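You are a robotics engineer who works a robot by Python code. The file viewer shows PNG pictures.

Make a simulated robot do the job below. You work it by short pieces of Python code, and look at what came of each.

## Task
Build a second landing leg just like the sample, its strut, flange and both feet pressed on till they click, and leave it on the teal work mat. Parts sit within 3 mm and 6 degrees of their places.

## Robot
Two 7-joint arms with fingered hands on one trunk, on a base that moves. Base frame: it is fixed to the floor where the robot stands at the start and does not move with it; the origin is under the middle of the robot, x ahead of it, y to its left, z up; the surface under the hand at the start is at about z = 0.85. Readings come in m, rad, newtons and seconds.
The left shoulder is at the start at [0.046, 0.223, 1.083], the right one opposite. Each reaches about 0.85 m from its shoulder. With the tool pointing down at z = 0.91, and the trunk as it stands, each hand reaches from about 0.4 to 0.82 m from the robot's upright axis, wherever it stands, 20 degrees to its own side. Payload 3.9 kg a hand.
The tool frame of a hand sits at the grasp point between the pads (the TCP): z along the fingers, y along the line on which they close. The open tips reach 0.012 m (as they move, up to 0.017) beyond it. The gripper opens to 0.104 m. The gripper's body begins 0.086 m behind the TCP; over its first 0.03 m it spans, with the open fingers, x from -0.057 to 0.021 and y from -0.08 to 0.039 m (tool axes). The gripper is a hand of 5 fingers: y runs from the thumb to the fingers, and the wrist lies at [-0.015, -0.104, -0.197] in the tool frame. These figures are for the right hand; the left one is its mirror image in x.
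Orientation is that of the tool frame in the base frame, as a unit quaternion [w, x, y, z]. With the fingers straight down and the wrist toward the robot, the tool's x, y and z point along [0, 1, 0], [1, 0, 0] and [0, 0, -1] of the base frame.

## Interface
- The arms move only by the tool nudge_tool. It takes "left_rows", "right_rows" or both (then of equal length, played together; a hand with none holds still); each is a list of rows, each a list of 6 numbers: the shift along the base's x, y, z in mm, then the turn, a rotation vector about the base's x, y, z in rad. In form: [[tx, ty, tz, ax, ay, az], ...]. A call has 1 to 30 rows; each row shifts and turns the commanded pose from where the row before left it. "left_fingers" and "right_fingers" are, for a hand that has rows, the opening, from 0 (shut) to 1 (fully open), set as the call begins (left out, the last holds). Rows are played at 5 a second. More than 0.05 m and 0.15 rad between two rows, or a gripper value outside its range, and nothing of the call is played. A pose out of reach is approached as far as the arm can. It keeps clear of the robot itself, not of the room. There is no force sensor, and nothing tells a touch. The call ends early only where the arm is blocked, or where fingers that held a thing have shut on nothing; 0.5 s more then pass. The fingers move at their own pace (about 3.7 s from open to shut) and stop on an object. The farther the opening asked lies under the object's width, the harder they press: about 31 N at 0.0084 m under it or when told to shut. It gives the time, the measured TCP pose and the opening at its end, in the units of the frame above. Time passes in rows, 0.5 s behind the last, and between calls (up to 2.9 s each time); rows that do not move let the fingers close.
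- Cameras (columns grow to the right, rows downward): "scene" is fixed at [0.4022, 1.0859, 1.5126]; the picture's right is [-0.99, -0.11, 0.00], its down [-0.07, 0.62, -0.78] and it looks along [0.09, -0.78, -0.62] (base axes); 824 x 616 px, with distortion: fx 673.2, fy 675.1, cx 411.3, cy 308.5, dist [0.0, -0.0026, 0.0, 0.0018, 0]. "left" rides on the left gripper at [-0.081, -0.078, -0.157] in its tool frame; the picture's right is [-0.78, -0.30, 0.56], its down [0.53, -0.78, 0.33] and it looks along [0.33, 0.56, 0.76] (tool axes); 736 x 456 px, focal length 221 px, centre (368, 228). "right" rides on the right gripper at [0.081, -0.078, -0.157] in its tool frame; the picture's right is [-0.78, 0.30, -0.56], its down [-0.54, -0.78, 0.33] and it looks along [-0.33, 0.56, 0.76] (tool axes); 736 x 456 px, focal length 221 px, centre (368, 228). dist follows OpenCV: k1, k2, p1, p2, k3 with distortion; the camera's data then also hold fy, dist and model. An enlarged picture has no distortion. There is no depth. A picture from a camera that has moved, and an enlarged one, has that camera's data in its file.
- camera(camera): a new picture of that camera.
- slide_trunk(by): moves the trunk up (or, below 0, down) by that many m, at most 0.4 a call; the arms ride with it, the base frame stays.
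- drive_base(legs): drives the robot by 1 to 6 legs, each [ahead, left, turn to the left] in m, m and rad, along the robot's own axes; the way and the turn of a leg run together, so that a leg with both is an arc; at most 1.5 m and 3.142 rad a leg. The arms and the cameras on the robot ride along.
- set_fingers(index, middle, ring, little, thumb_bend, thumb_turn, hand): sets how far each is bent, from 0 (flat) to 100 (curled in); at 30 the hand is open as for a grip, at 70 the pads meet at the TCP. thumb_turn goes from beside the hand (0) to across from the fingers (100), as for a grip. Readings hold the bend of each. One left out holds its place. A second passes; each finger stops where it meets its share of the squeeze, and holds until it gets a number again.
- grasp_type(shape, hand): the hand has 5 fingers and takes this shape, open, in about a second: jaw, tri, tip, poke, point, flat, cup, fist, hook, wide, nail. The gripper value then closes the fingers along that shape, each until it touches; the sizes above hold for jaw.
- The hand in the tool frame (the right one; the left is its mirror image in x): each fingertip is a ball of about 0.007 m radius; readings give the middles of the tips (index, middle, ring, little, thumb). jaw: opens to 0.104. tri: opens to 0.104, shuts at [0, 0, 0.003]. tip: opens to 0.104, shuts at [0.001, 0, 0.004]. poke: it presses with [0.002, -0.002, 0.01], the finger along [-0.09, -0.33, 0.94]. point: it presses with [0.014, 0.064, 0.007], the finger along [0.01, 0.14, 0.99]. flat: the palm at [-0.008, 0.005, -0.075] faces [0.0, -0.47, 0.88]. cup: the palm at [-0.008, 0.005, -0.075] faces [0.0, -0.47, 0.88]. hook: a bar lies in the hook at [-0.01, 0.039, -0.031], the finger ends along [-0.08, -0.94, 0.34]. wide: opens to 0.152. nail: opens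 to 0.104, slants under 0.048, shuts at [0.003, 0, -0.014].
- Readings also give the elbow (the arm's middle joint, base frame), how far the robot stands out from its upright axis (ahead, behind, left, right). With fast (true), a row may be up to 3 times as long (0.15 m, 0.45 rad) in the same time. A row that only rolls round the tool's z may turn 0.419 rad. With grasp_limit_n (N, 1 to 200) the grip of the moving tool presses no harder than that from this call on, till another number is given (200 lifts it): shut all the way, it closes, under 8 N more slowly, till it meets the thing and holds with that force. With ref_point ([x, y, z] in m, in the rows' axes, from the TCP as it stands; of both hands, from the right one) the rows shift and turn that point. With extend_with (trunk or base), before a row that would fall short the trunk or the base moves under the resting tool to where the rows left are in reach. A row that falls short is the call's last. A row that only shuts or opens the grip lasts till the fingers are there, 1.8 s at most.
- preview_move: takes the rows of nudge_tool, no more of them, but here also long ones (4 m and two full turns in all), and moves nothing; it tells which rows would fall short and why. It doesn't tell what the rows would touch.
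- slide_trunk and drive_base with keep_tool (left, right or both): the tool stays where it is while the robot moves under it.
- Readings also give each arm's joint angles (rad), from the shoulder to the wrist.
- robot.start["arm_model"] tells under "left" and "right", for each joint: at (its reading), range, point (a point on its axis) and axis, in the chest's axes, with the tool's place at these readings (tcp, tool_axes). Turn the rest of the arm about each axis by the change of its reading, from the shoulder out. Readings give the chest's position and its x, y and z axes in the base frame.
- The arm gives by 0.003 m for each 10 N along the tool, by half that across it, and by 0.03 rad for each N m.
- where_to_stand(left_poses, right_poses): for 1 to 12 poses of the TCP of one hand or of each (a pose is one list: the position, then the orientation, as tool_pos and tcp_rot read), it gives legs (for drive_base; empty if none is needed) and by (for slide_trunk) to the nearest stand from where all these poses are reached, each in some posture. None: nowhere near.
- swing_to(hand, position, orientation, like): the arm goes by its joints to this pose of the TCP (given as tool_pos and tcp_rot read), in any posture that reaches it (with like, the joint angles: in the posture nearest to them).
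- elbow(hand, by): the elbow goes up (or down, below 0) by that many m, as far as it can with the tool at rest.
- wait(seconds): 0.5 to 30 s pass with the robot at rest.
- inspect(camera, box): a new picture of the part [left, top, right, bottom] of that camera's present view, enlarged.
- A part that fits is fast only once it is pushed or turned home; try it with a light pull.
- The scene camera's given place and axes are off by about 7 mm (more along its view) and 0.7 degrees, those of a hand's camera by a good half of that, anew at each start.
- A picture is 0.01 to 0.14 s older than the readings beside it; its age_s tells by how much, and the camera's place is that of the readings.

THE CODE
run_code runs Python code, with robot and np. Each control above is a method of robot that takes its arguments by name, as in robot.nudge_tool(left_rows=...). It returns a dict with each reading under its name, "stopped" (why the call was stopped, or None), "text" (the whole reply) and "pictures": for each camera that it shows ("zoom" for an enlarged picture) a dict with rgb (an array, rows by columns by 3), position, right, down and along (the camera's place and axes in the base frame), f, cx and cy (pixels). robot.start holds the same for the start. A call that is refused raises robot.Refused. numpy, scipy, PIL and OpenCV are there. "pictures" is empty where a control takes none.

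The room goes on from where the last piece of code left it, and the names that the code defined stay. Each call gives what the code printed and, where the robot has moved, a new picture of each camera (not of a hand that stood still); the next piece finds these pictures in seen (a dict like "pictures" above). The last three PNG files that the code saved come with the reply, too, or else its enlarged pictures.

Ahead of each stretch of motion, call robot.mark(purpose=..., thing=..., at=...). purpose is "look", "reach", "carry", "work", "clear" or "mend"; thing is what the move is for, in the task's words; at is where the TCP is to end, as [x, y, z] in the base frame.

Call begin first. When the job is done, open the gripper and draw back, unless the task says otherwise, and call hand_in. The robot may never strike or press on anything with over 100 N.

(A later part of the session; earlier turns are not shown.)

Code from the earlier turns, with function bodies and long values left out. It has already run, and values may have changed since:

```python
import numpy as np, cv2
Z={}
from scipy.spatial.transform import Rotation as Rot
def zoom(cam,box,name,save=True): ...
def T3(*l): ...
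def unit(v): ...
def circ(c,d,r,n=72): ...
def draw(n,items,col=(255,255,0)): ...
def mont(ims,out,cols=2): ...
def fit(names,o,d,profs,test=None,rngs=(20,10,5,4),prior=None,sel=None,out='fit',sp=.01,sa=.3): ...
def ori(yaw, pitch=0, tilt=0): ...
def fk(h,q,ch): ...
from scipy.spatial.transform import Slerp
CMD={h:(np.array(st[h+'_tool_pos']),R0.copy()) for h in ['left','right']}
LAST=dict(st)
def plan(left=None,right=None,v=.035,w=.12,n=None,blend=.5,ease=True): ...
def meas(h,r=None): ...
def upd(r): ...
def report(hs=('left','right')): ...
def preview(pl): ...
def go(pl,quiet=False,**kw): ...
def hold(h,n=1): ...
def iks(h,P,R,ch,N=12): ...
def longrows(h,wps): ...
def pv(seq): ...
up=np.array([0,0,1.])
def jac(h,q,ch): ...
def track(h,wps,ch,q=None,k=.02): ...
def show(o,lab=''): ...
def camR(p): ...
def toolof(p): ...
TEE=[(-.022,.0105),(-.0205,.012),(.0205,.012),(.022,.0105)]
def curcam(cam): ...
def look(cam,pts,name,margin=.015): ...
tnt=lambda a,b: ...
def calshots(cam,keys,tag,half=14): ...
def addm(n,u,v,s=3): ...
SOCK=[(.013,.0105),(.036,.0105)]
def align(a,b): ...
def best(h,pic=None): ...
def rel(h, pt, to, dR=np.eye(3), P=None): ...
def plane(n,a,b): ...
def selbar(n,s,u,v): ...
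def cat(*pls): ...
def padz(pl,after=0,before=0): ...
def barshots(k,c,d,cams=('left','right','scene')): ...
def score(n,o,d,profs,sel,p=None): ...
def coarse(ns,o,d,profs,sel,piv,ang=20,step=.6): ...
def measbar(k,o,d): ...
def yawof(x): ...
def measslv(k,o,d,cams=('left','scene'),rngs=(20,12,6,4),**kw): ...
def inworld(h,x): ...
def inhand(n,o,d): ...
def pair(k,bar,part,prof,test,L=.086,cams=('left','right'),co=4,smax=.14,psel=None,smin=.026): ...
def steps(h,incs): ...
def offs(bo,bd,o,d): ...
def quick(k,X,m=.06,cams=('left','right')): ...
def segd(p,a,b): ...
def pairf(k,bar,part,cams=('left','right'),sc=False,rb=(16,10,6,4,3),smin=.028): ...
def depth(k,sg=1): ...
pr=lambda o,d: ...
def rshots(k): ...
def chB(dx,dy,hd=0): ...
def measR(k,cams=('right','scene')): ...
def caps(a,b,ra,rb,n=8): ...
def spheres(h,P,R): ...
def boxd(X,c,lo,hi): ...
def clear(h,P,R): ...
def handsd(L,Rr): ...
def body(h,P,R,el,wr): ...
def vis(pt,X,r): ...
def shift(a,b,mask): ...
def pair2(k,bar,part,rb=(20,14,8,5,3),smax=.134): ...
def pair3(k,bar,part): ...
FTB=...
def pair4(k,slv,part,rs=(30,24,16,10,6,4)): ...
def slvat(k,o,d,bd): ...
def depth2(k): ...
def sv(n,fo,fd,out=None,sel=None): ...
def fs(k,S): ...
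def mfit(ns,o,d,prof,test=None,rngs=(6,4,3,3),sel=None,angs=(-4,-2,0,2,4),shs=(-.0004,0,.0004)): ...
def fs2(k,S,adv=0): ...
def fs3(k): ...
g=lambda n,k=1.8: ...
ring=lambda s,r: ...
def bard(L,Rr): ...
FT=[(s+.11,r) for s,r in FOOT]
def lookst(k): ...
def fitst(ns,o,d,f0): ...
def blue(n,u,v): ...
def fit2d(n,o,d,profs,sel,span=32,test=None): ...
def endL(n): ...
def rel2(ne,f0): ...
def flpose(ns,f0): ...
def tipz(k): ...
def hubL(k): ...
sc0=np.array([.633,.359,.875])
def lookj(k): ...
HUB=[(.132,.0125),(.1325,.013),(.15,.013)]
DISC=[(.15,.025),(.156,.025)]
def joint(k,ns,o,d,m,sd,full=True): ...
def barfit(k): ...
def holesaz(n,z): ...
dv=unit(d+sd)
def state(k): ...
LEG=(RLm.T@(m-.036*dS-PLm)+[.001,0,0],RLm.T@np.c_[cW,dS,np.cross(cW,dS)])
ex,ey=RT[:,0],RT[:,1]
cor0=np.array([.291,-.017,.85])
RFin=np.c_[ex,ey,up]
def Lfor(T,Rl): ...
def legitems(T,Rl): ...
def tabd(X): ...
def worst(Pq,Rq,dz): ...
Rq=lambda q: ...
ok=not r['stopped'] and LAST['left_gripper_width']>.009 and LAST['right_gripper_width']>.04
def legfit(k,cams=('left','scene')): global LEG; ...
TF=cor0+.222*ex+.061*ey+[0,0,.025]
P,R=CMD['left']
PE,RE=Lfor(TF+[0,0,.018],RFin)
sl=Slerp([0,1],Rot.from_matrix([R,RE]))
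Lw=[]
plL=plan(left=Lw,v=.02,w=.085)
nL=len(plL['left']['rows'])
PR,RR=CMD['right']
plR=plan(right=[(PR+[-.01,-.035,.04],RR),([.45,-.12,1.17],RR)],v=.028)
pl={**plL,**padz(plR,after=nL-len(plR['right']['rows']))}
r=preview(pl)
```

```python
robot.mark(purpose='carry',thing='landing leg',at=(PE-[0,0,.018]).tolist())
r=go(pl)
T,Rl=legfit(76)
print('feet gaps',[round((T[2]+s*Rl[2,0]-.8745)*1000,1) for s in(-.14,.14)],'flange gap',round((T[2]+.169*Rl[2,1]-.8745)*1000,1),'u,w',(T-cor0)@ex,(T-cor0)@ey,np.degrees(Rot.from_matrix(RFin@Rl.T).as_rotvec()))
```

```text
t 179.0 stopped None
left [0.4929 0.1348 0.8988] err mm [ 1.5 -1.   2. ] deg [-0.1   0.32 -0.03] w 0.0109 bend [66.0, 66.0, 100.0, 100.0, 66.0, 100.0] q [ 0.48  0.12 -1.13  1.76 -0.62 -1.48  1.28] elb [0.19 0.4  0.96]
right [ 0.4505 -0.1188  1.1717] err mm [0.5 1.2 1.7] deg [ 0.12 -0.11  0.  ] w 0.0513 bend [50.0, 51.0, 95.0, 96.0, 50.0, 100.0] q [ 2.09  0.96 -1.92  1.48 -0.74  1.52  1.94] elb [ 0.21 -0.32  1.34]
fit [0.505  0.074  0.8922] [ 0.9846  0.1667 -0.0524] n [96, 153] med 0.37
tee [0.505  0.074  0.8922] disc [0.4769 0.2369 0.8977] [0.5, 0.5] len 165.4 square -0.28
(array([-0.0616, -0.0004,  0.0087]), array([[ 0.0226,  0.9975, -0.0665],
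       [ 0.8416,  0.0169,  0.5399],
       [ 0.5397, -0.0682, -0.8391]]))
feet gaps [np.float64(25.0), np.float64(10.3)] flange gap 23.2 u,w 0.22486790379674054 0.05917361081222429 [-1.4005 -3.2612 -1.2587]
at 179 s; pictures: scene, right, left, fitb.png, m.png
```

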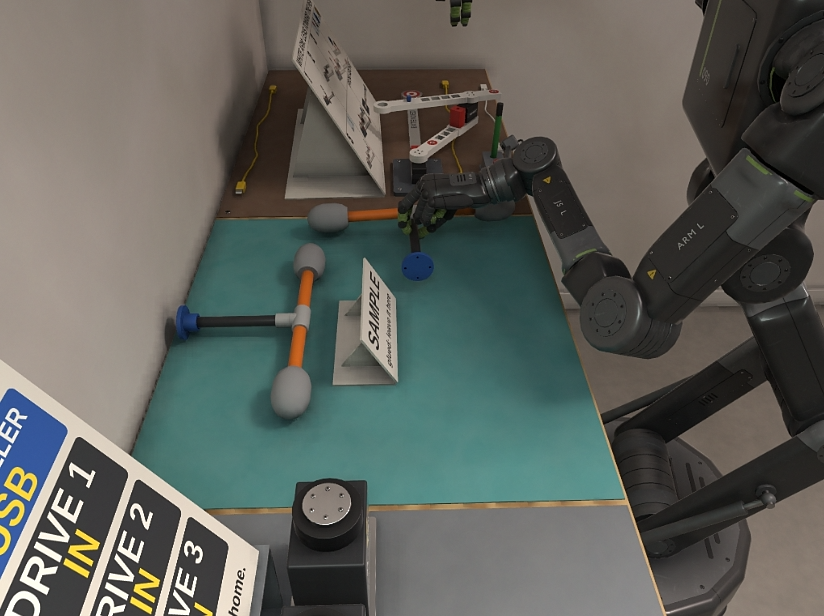

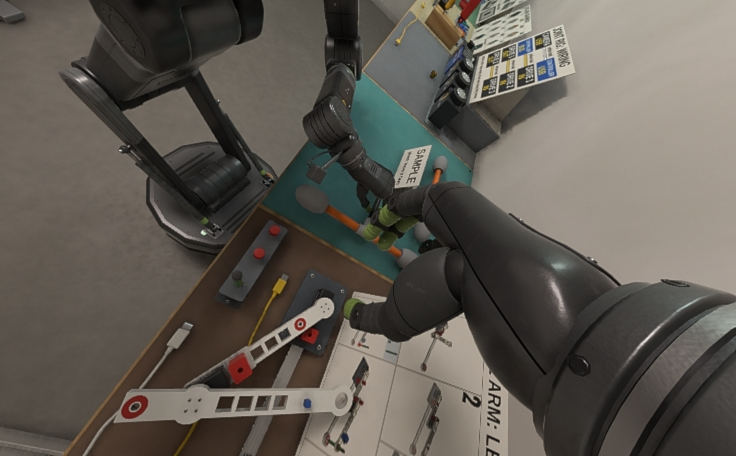

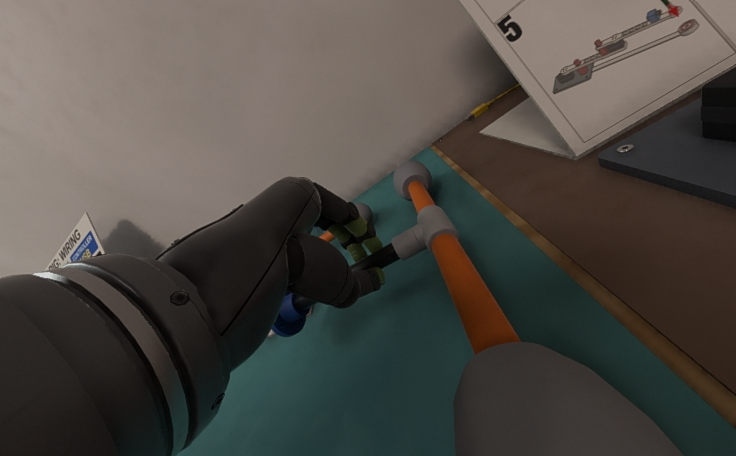

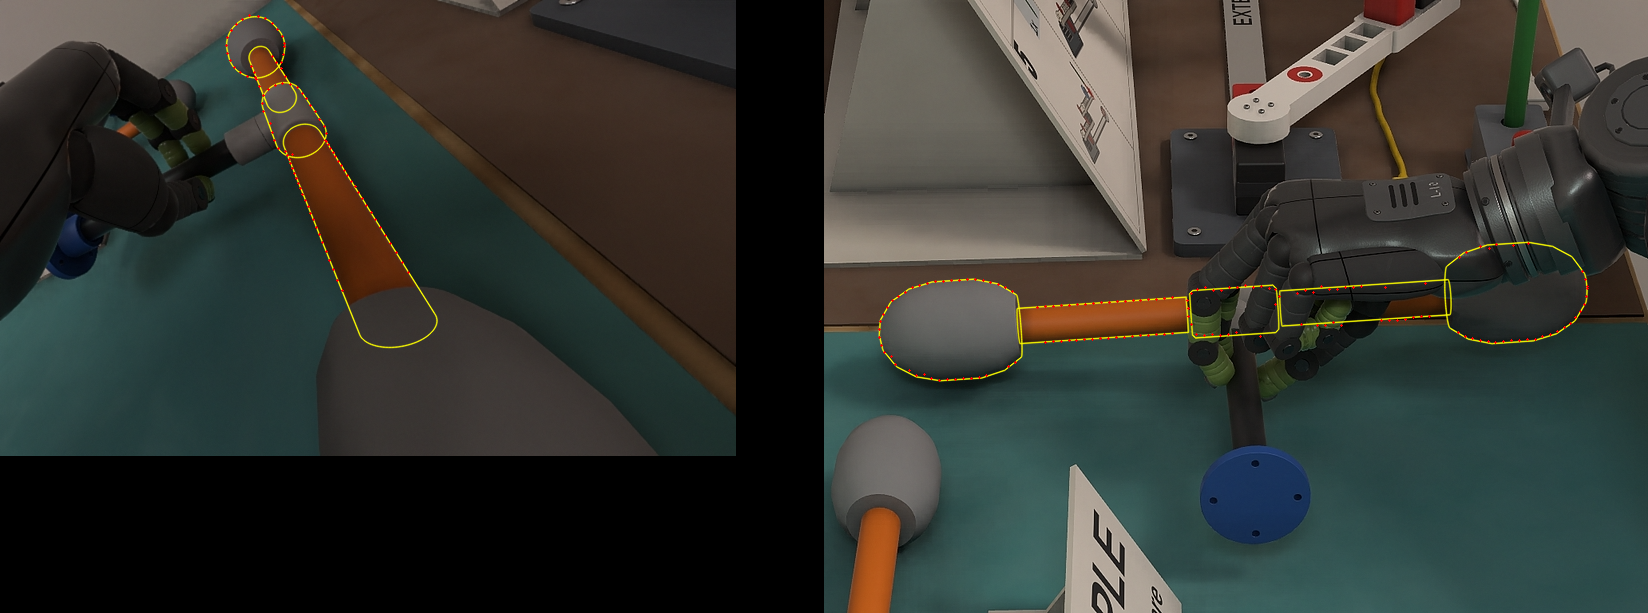

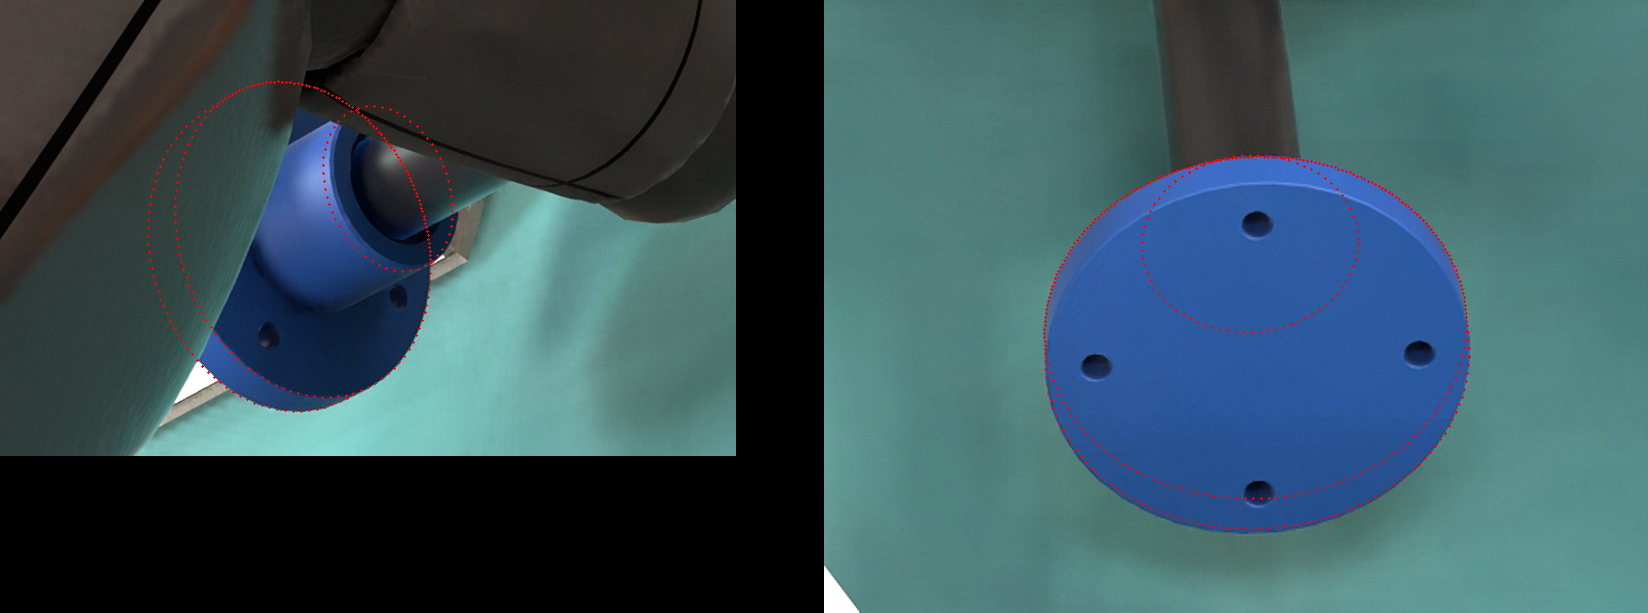

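```python
dR=align(Rl[:,2],up)
wp=rel('left',T,np.array([T[0]-.001,T[1]+.001,.8742]),dR,P=toolof(Z['l76_b'])[0])
r=go(plan(left=[wp],n=6))
T,Rl=legfit(77)
print('feet gaps',[round((T[2]+s*Rl[2,0]-.8745)*1000,1) for s in(-.14,.14)],'flange gap',round((T[2]+.169*Rl[2,1]-.8745)*1000,1),'u,w',(T-cor0)@ex,(T-cor0)@ey)
```

```text
t 180.5 stopped None
left [0.492  0.1369 0.8796] err mm [ 1.8 -0.   3. ] deg [-0.03  0.45  0.04] w 0.0109 bend [66.0, 66.0, 100.0, 100.0, 66.0, 100.0] q [ 0.44  0.14 -1.16  1.71 -0.71 -1.41  1.39] elb [0.18 0.41 0.95]
fit [0.5007 0.0756 0.8748] [0.9925 0.1221 0.0027] n [95, 140] med 0.42
tee [0.5007 0.0756 0.8748] disc [0.4798 0.239  0.8753] [0.8, 0.8] len 164.8 square -0.27
(array([-0.0613, -0.0031,  0.0069]), array([[-0.0203,  0.9975, -0.0682],
       [ 0.8432,  0.0537,  0.5348],
       [ 0.5372, -0.0467, -0.8422]]))
feet gaps [np.float64(-0.1), np.float64(0.7)] flange gap 0.9 u,w 0.22085152065643038 0.06136580853040279
at 181 s; pictures: scene, left, fitb.png, m.png
```

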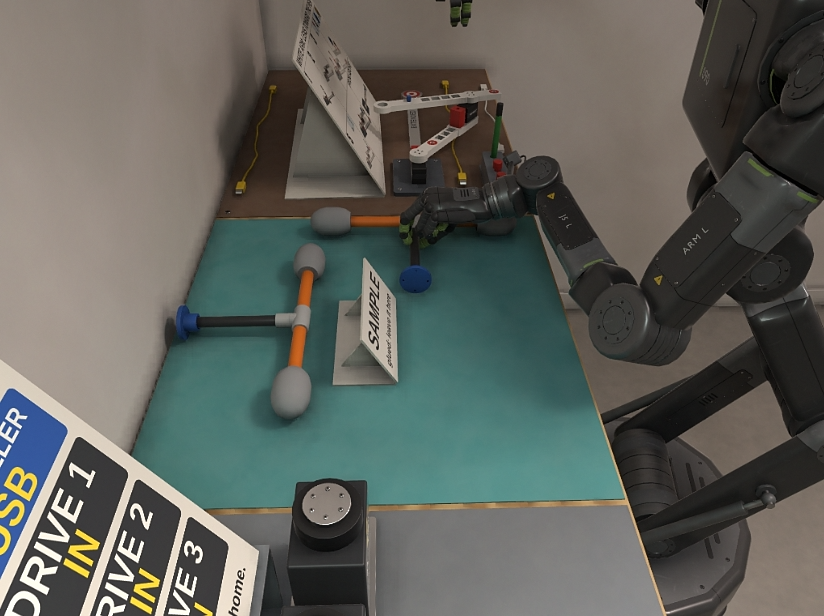

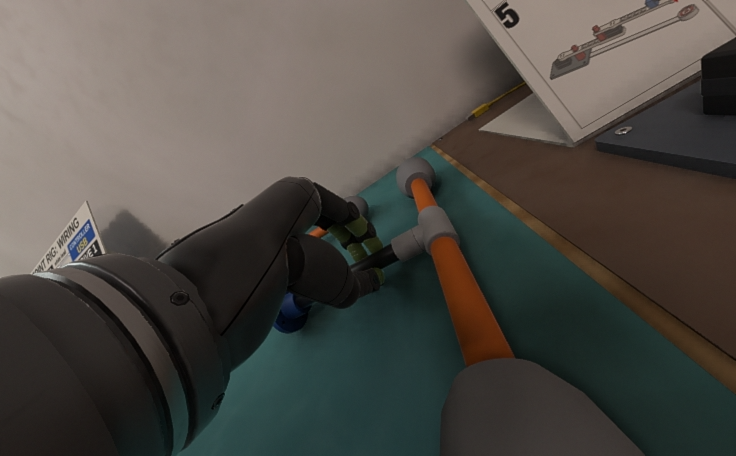

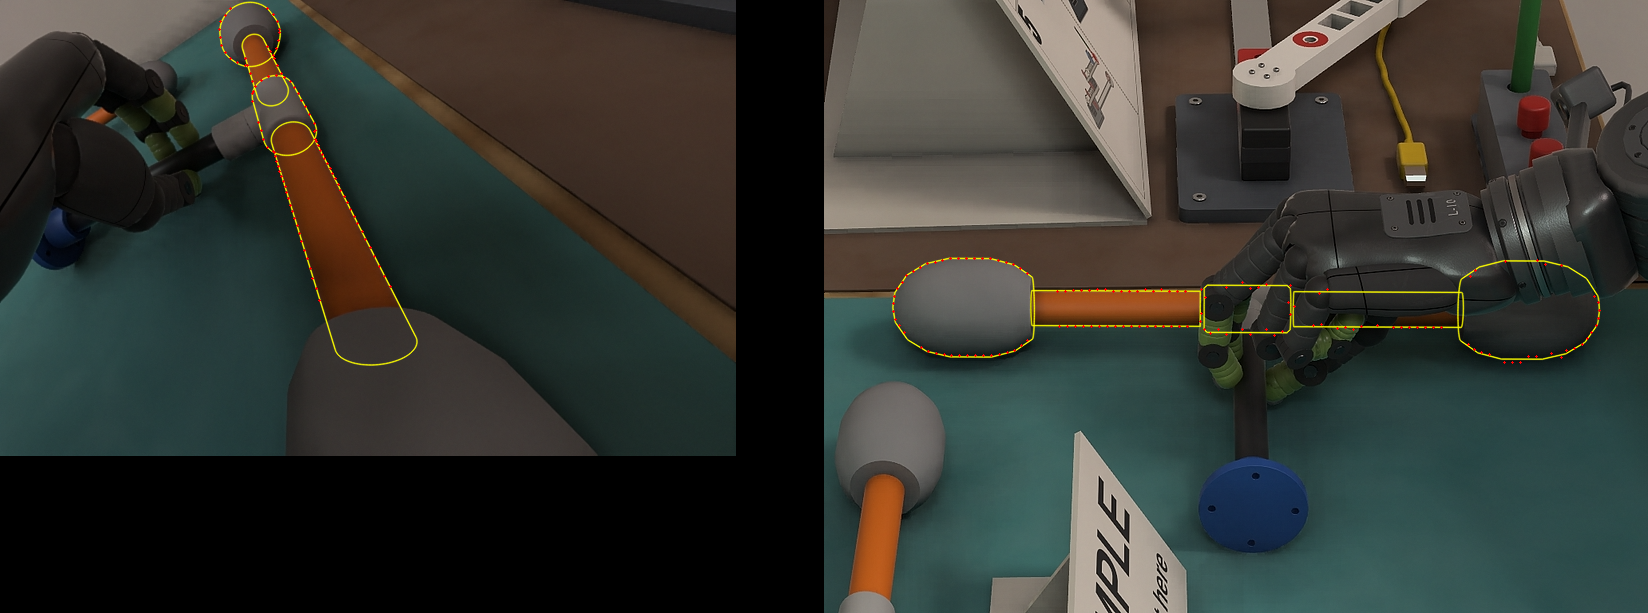

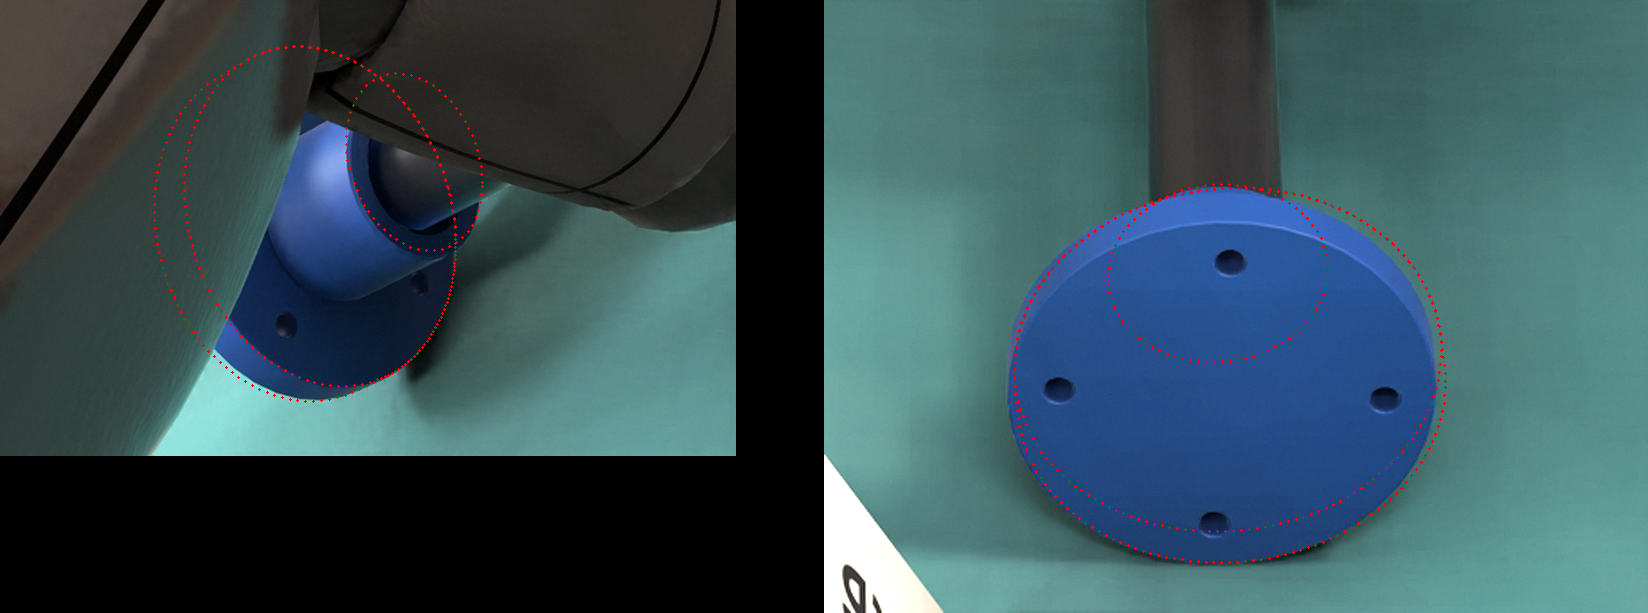

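```python
P,R=CMD['left'];zL=R[:,2]
pl=padz(plan(left=[(P-.03*zL+[0,0,.004],R),([.48,.18,.97],R),([.47,.30,1.06],ori(10,28))],v=.028),before=4)
r=preview(pl)
if 'every row' in r['text']:
    robot.mark(purpose='clear',thing='landing leg',at=[.47,.30,1.06])
    r=go(pl,left_fingers=.36,grasp_limit_n=200)
    zoom('scene',[160,180,560,430],'s78_all',False);look('scene',[T-.18*ex,T+.18*ex,T+.17*ey],'s78_b',.03);look('left',[T-.18*ex,T+.18*ex,T+.17*ey],'l78_b',.03)
    mont([g('s78_all',1.5),g('s78_b',1.5),g('l78_b',1.6)],'m')
```

```text
15 rows: every row is in reach
left fingertips at the last pose, as now bent (base frame): [[0.486, 0.294, 1.063], [0.483, 0.312, 1.063], [0.434, 0.319, 1.118], [0.428, 0.33, 1.121], [0.462, 0.3, 1.052]]
t 185.7 stopped None
left [0.4722 0.2995 1.0603] err mm [ 2.2 -0.5  0.3] deg [ 0.18  0.08 -0.  ] w 0.0366 bend [56.0, 56.0, 95.0, 96.0, 56.0, 100.0] q [ 0.59  0.46 -0.76  2.36 -0.19 -1.79  0.91] elb [0.21 0.51 1.  ]
at 186 s; pictures: scene, left, m.png
```

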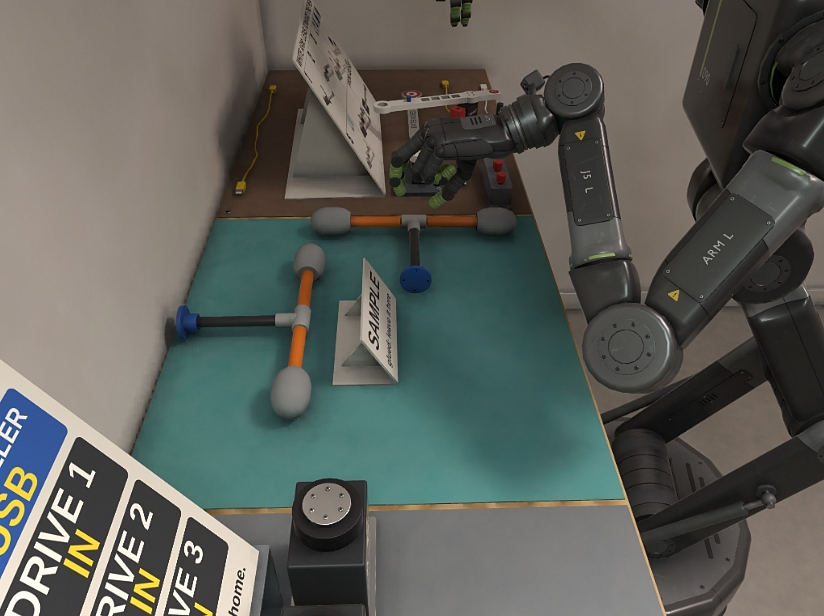

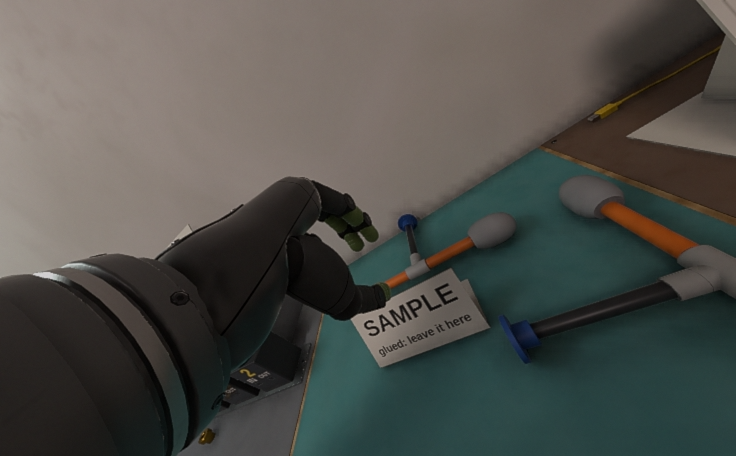

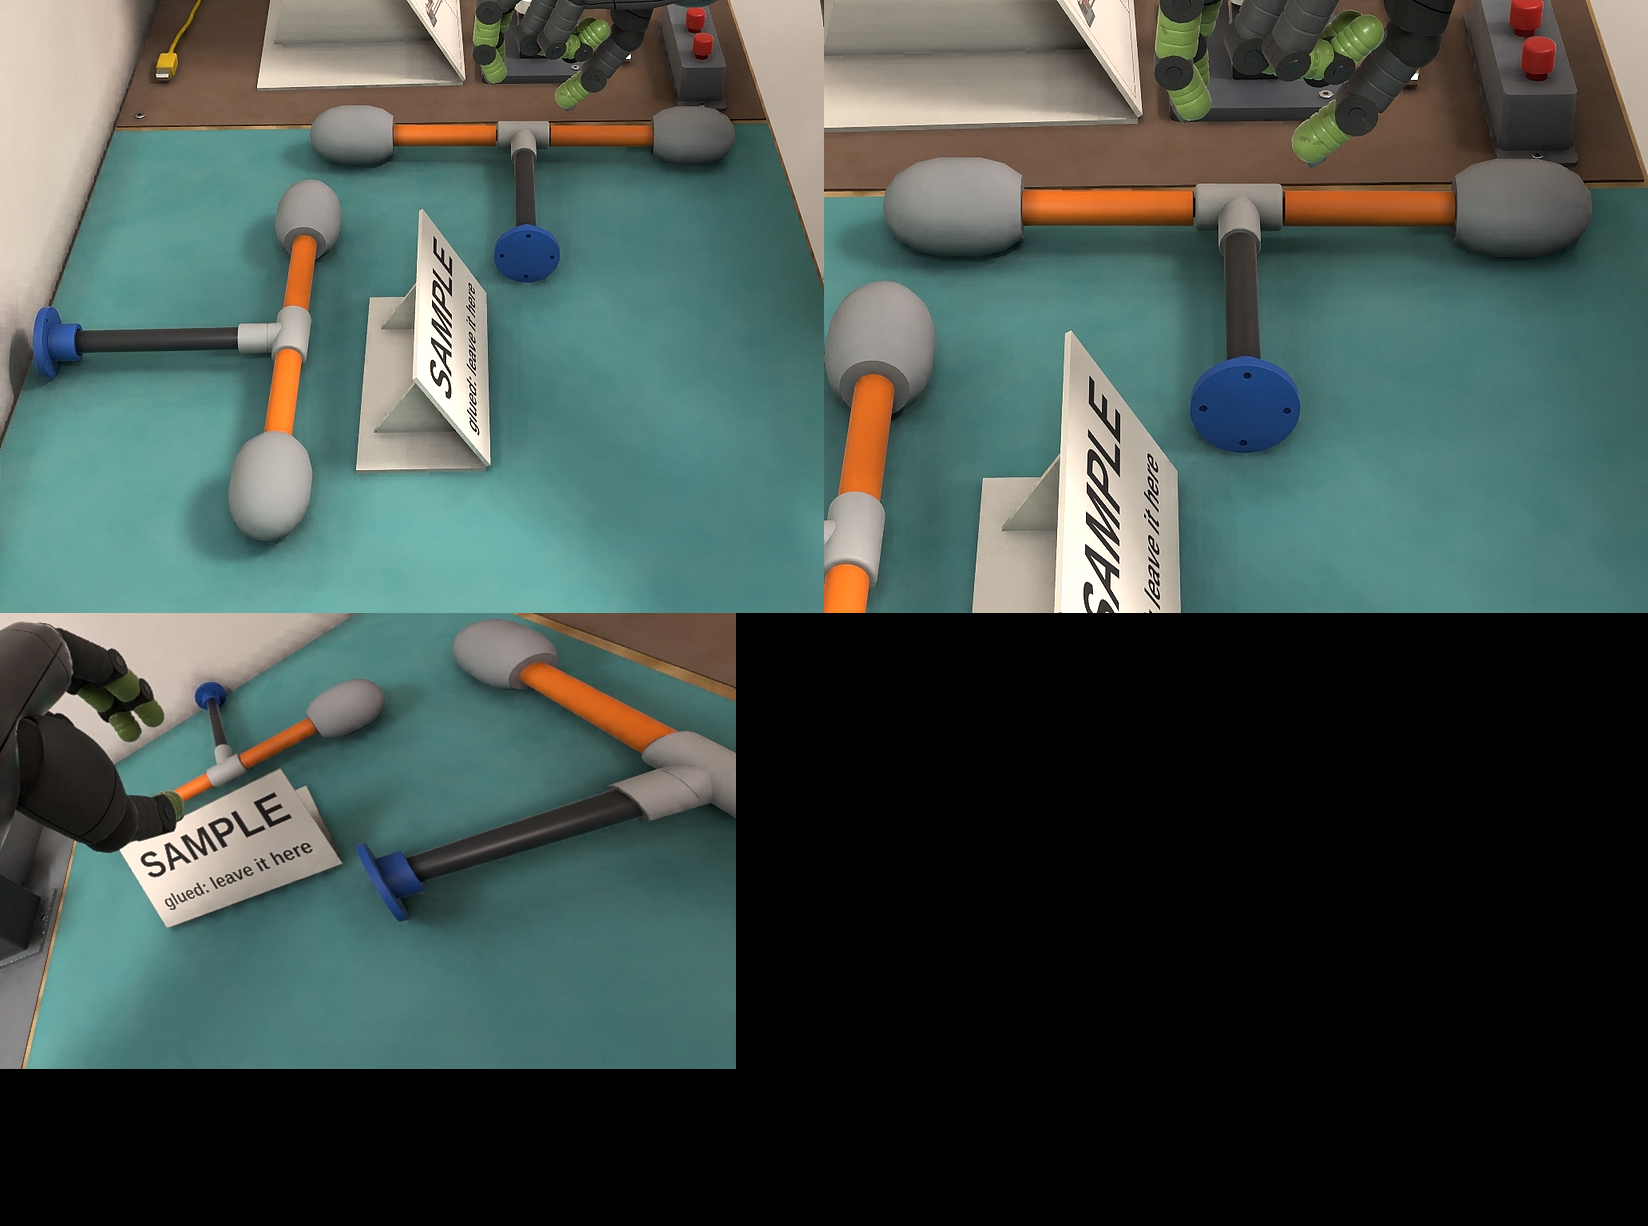

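```python
SL2=[[(-.109,.0089),(-.023,.0089)],[(.023,.0089),(.109,.0089)]]
look('scene',[sc0-.18*ey,sc0+.18*ey,sc0+.17*ex],'s78_sa',.03);look('left',[sc0-.18*ey,sc0+.05*ey,sc0+.17*ex],'l78_sa',.035);ims=[]
for ns_,T0,c0_,sg in ((['s78_b','l78_b'],T,ex,1),(['s78_sa','l78_sa'],sc0,ey,-1)):
    To,c=fit(ns_[:1],T0,c0_,[FTB,FT,TEE]+SL2,None,rngs=(10,6,4,3),prior=lambda a,b:np.r_[(a[2]-.8745)/.0005,b[2]/.002],out=None)
    s_=sg*np.cross(up,c);o=To+.016*s_
    it=[(To,c,p) for p in [FTB,FT,TEE]+SL2]+[(To,s_,SOCK),(o,s_,HUB),(o,s_,DISC)]
    ims+=[np.clip(draw(n,it)*1.4,0,255).astype(np.uint8) for n in ns_]
mont(ims,'m')
a=robot.start['pictures']['scene']['rgb'];b=robot.camera(camera='scene')['pictures']['scene']['rgb'];mont([a,b],'cmp')
```

```text
fit [0.5007 0.0751 0.8745] [ 0.9927  0.1203 -0.    ] n [231] med 0.43
fit [0.6333 0.3586 0.8745] [-0.1442  0.9896 -0.    ] n [198] med 0.09
at 186 s; pictures: m.png, cmp.png
```

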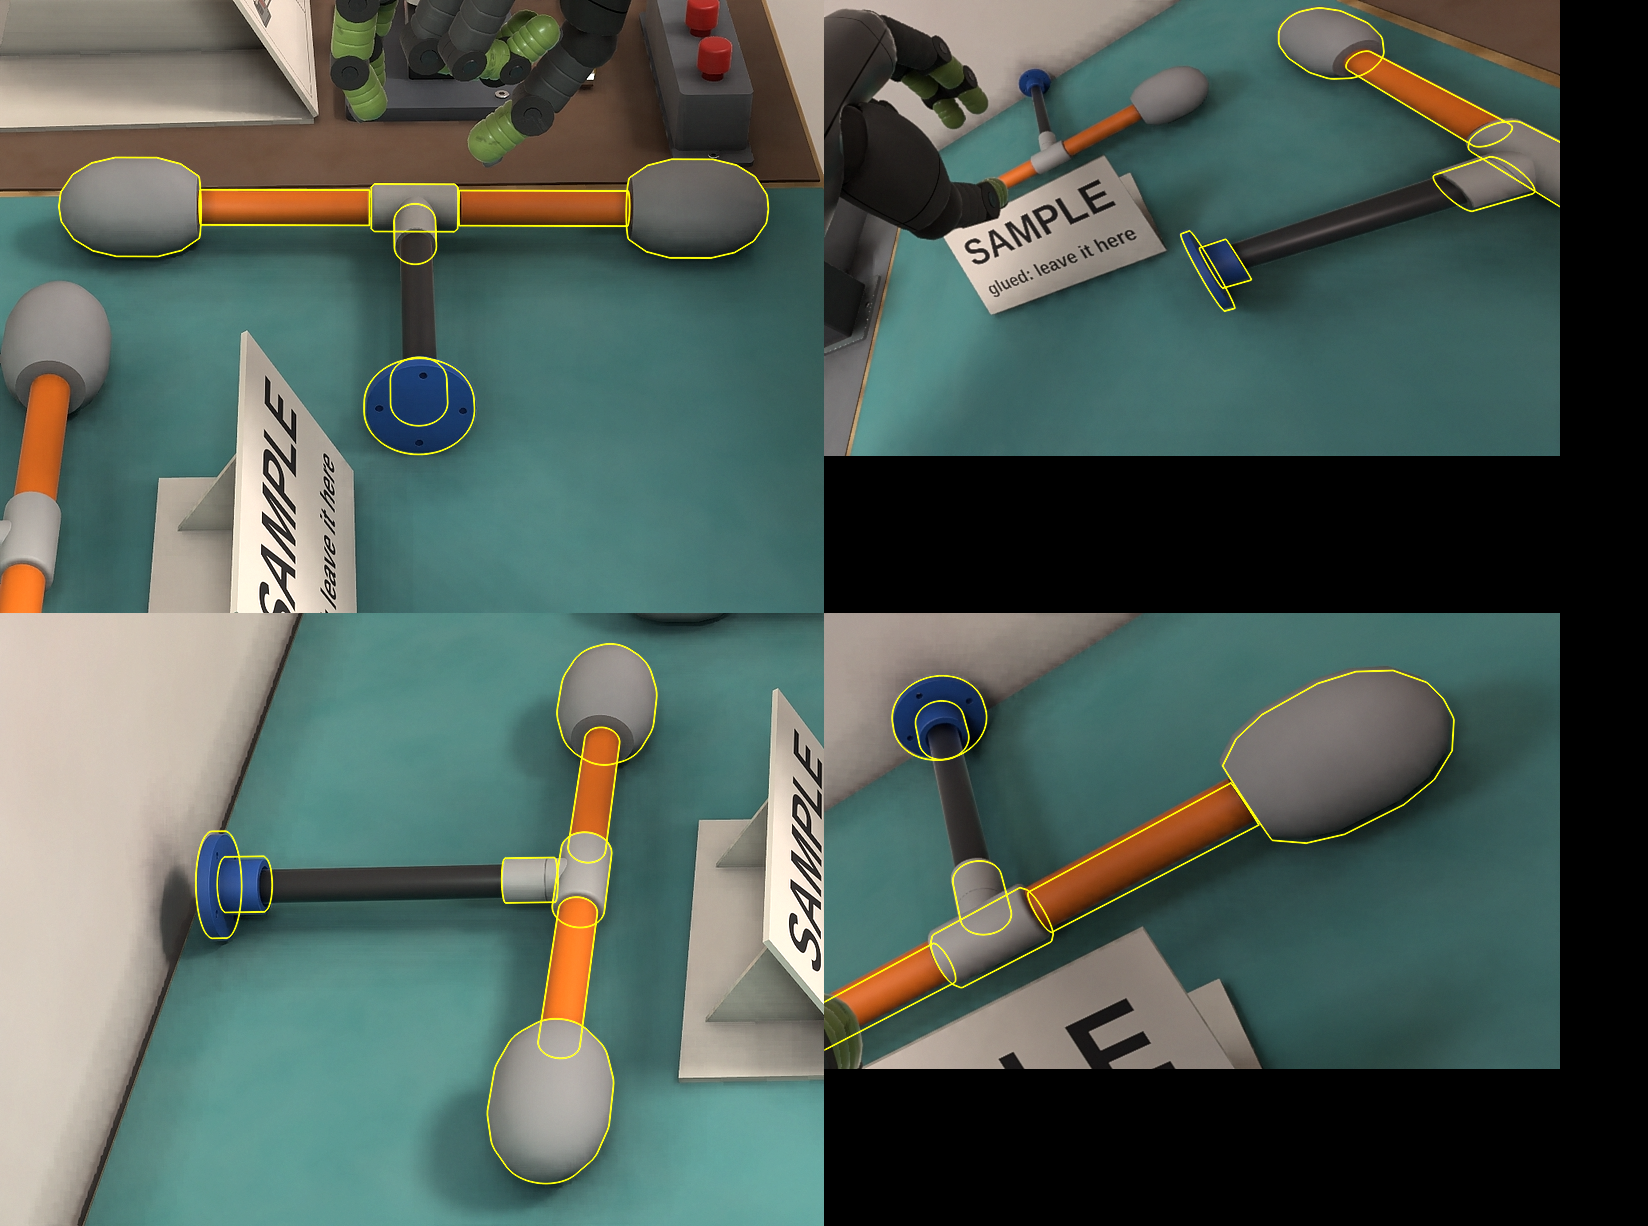

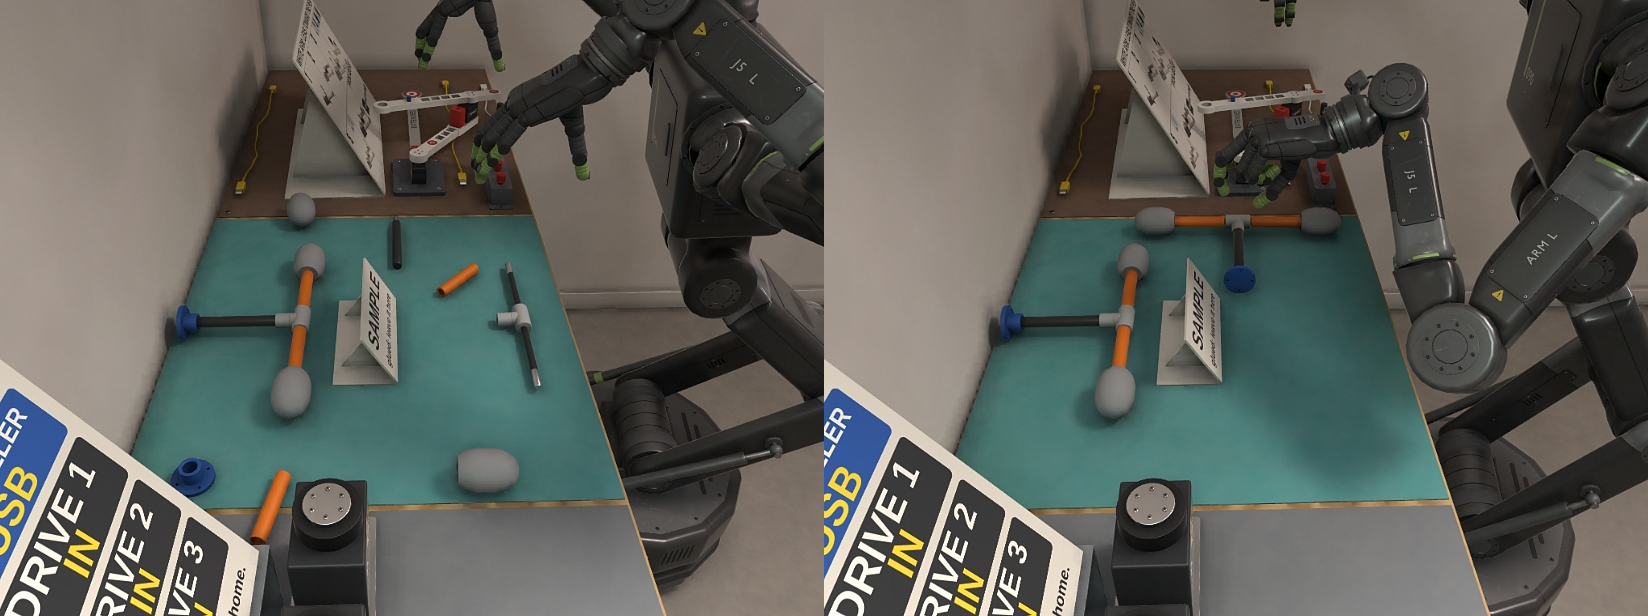

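Request:
hand_in()

```text
Handed in.
```

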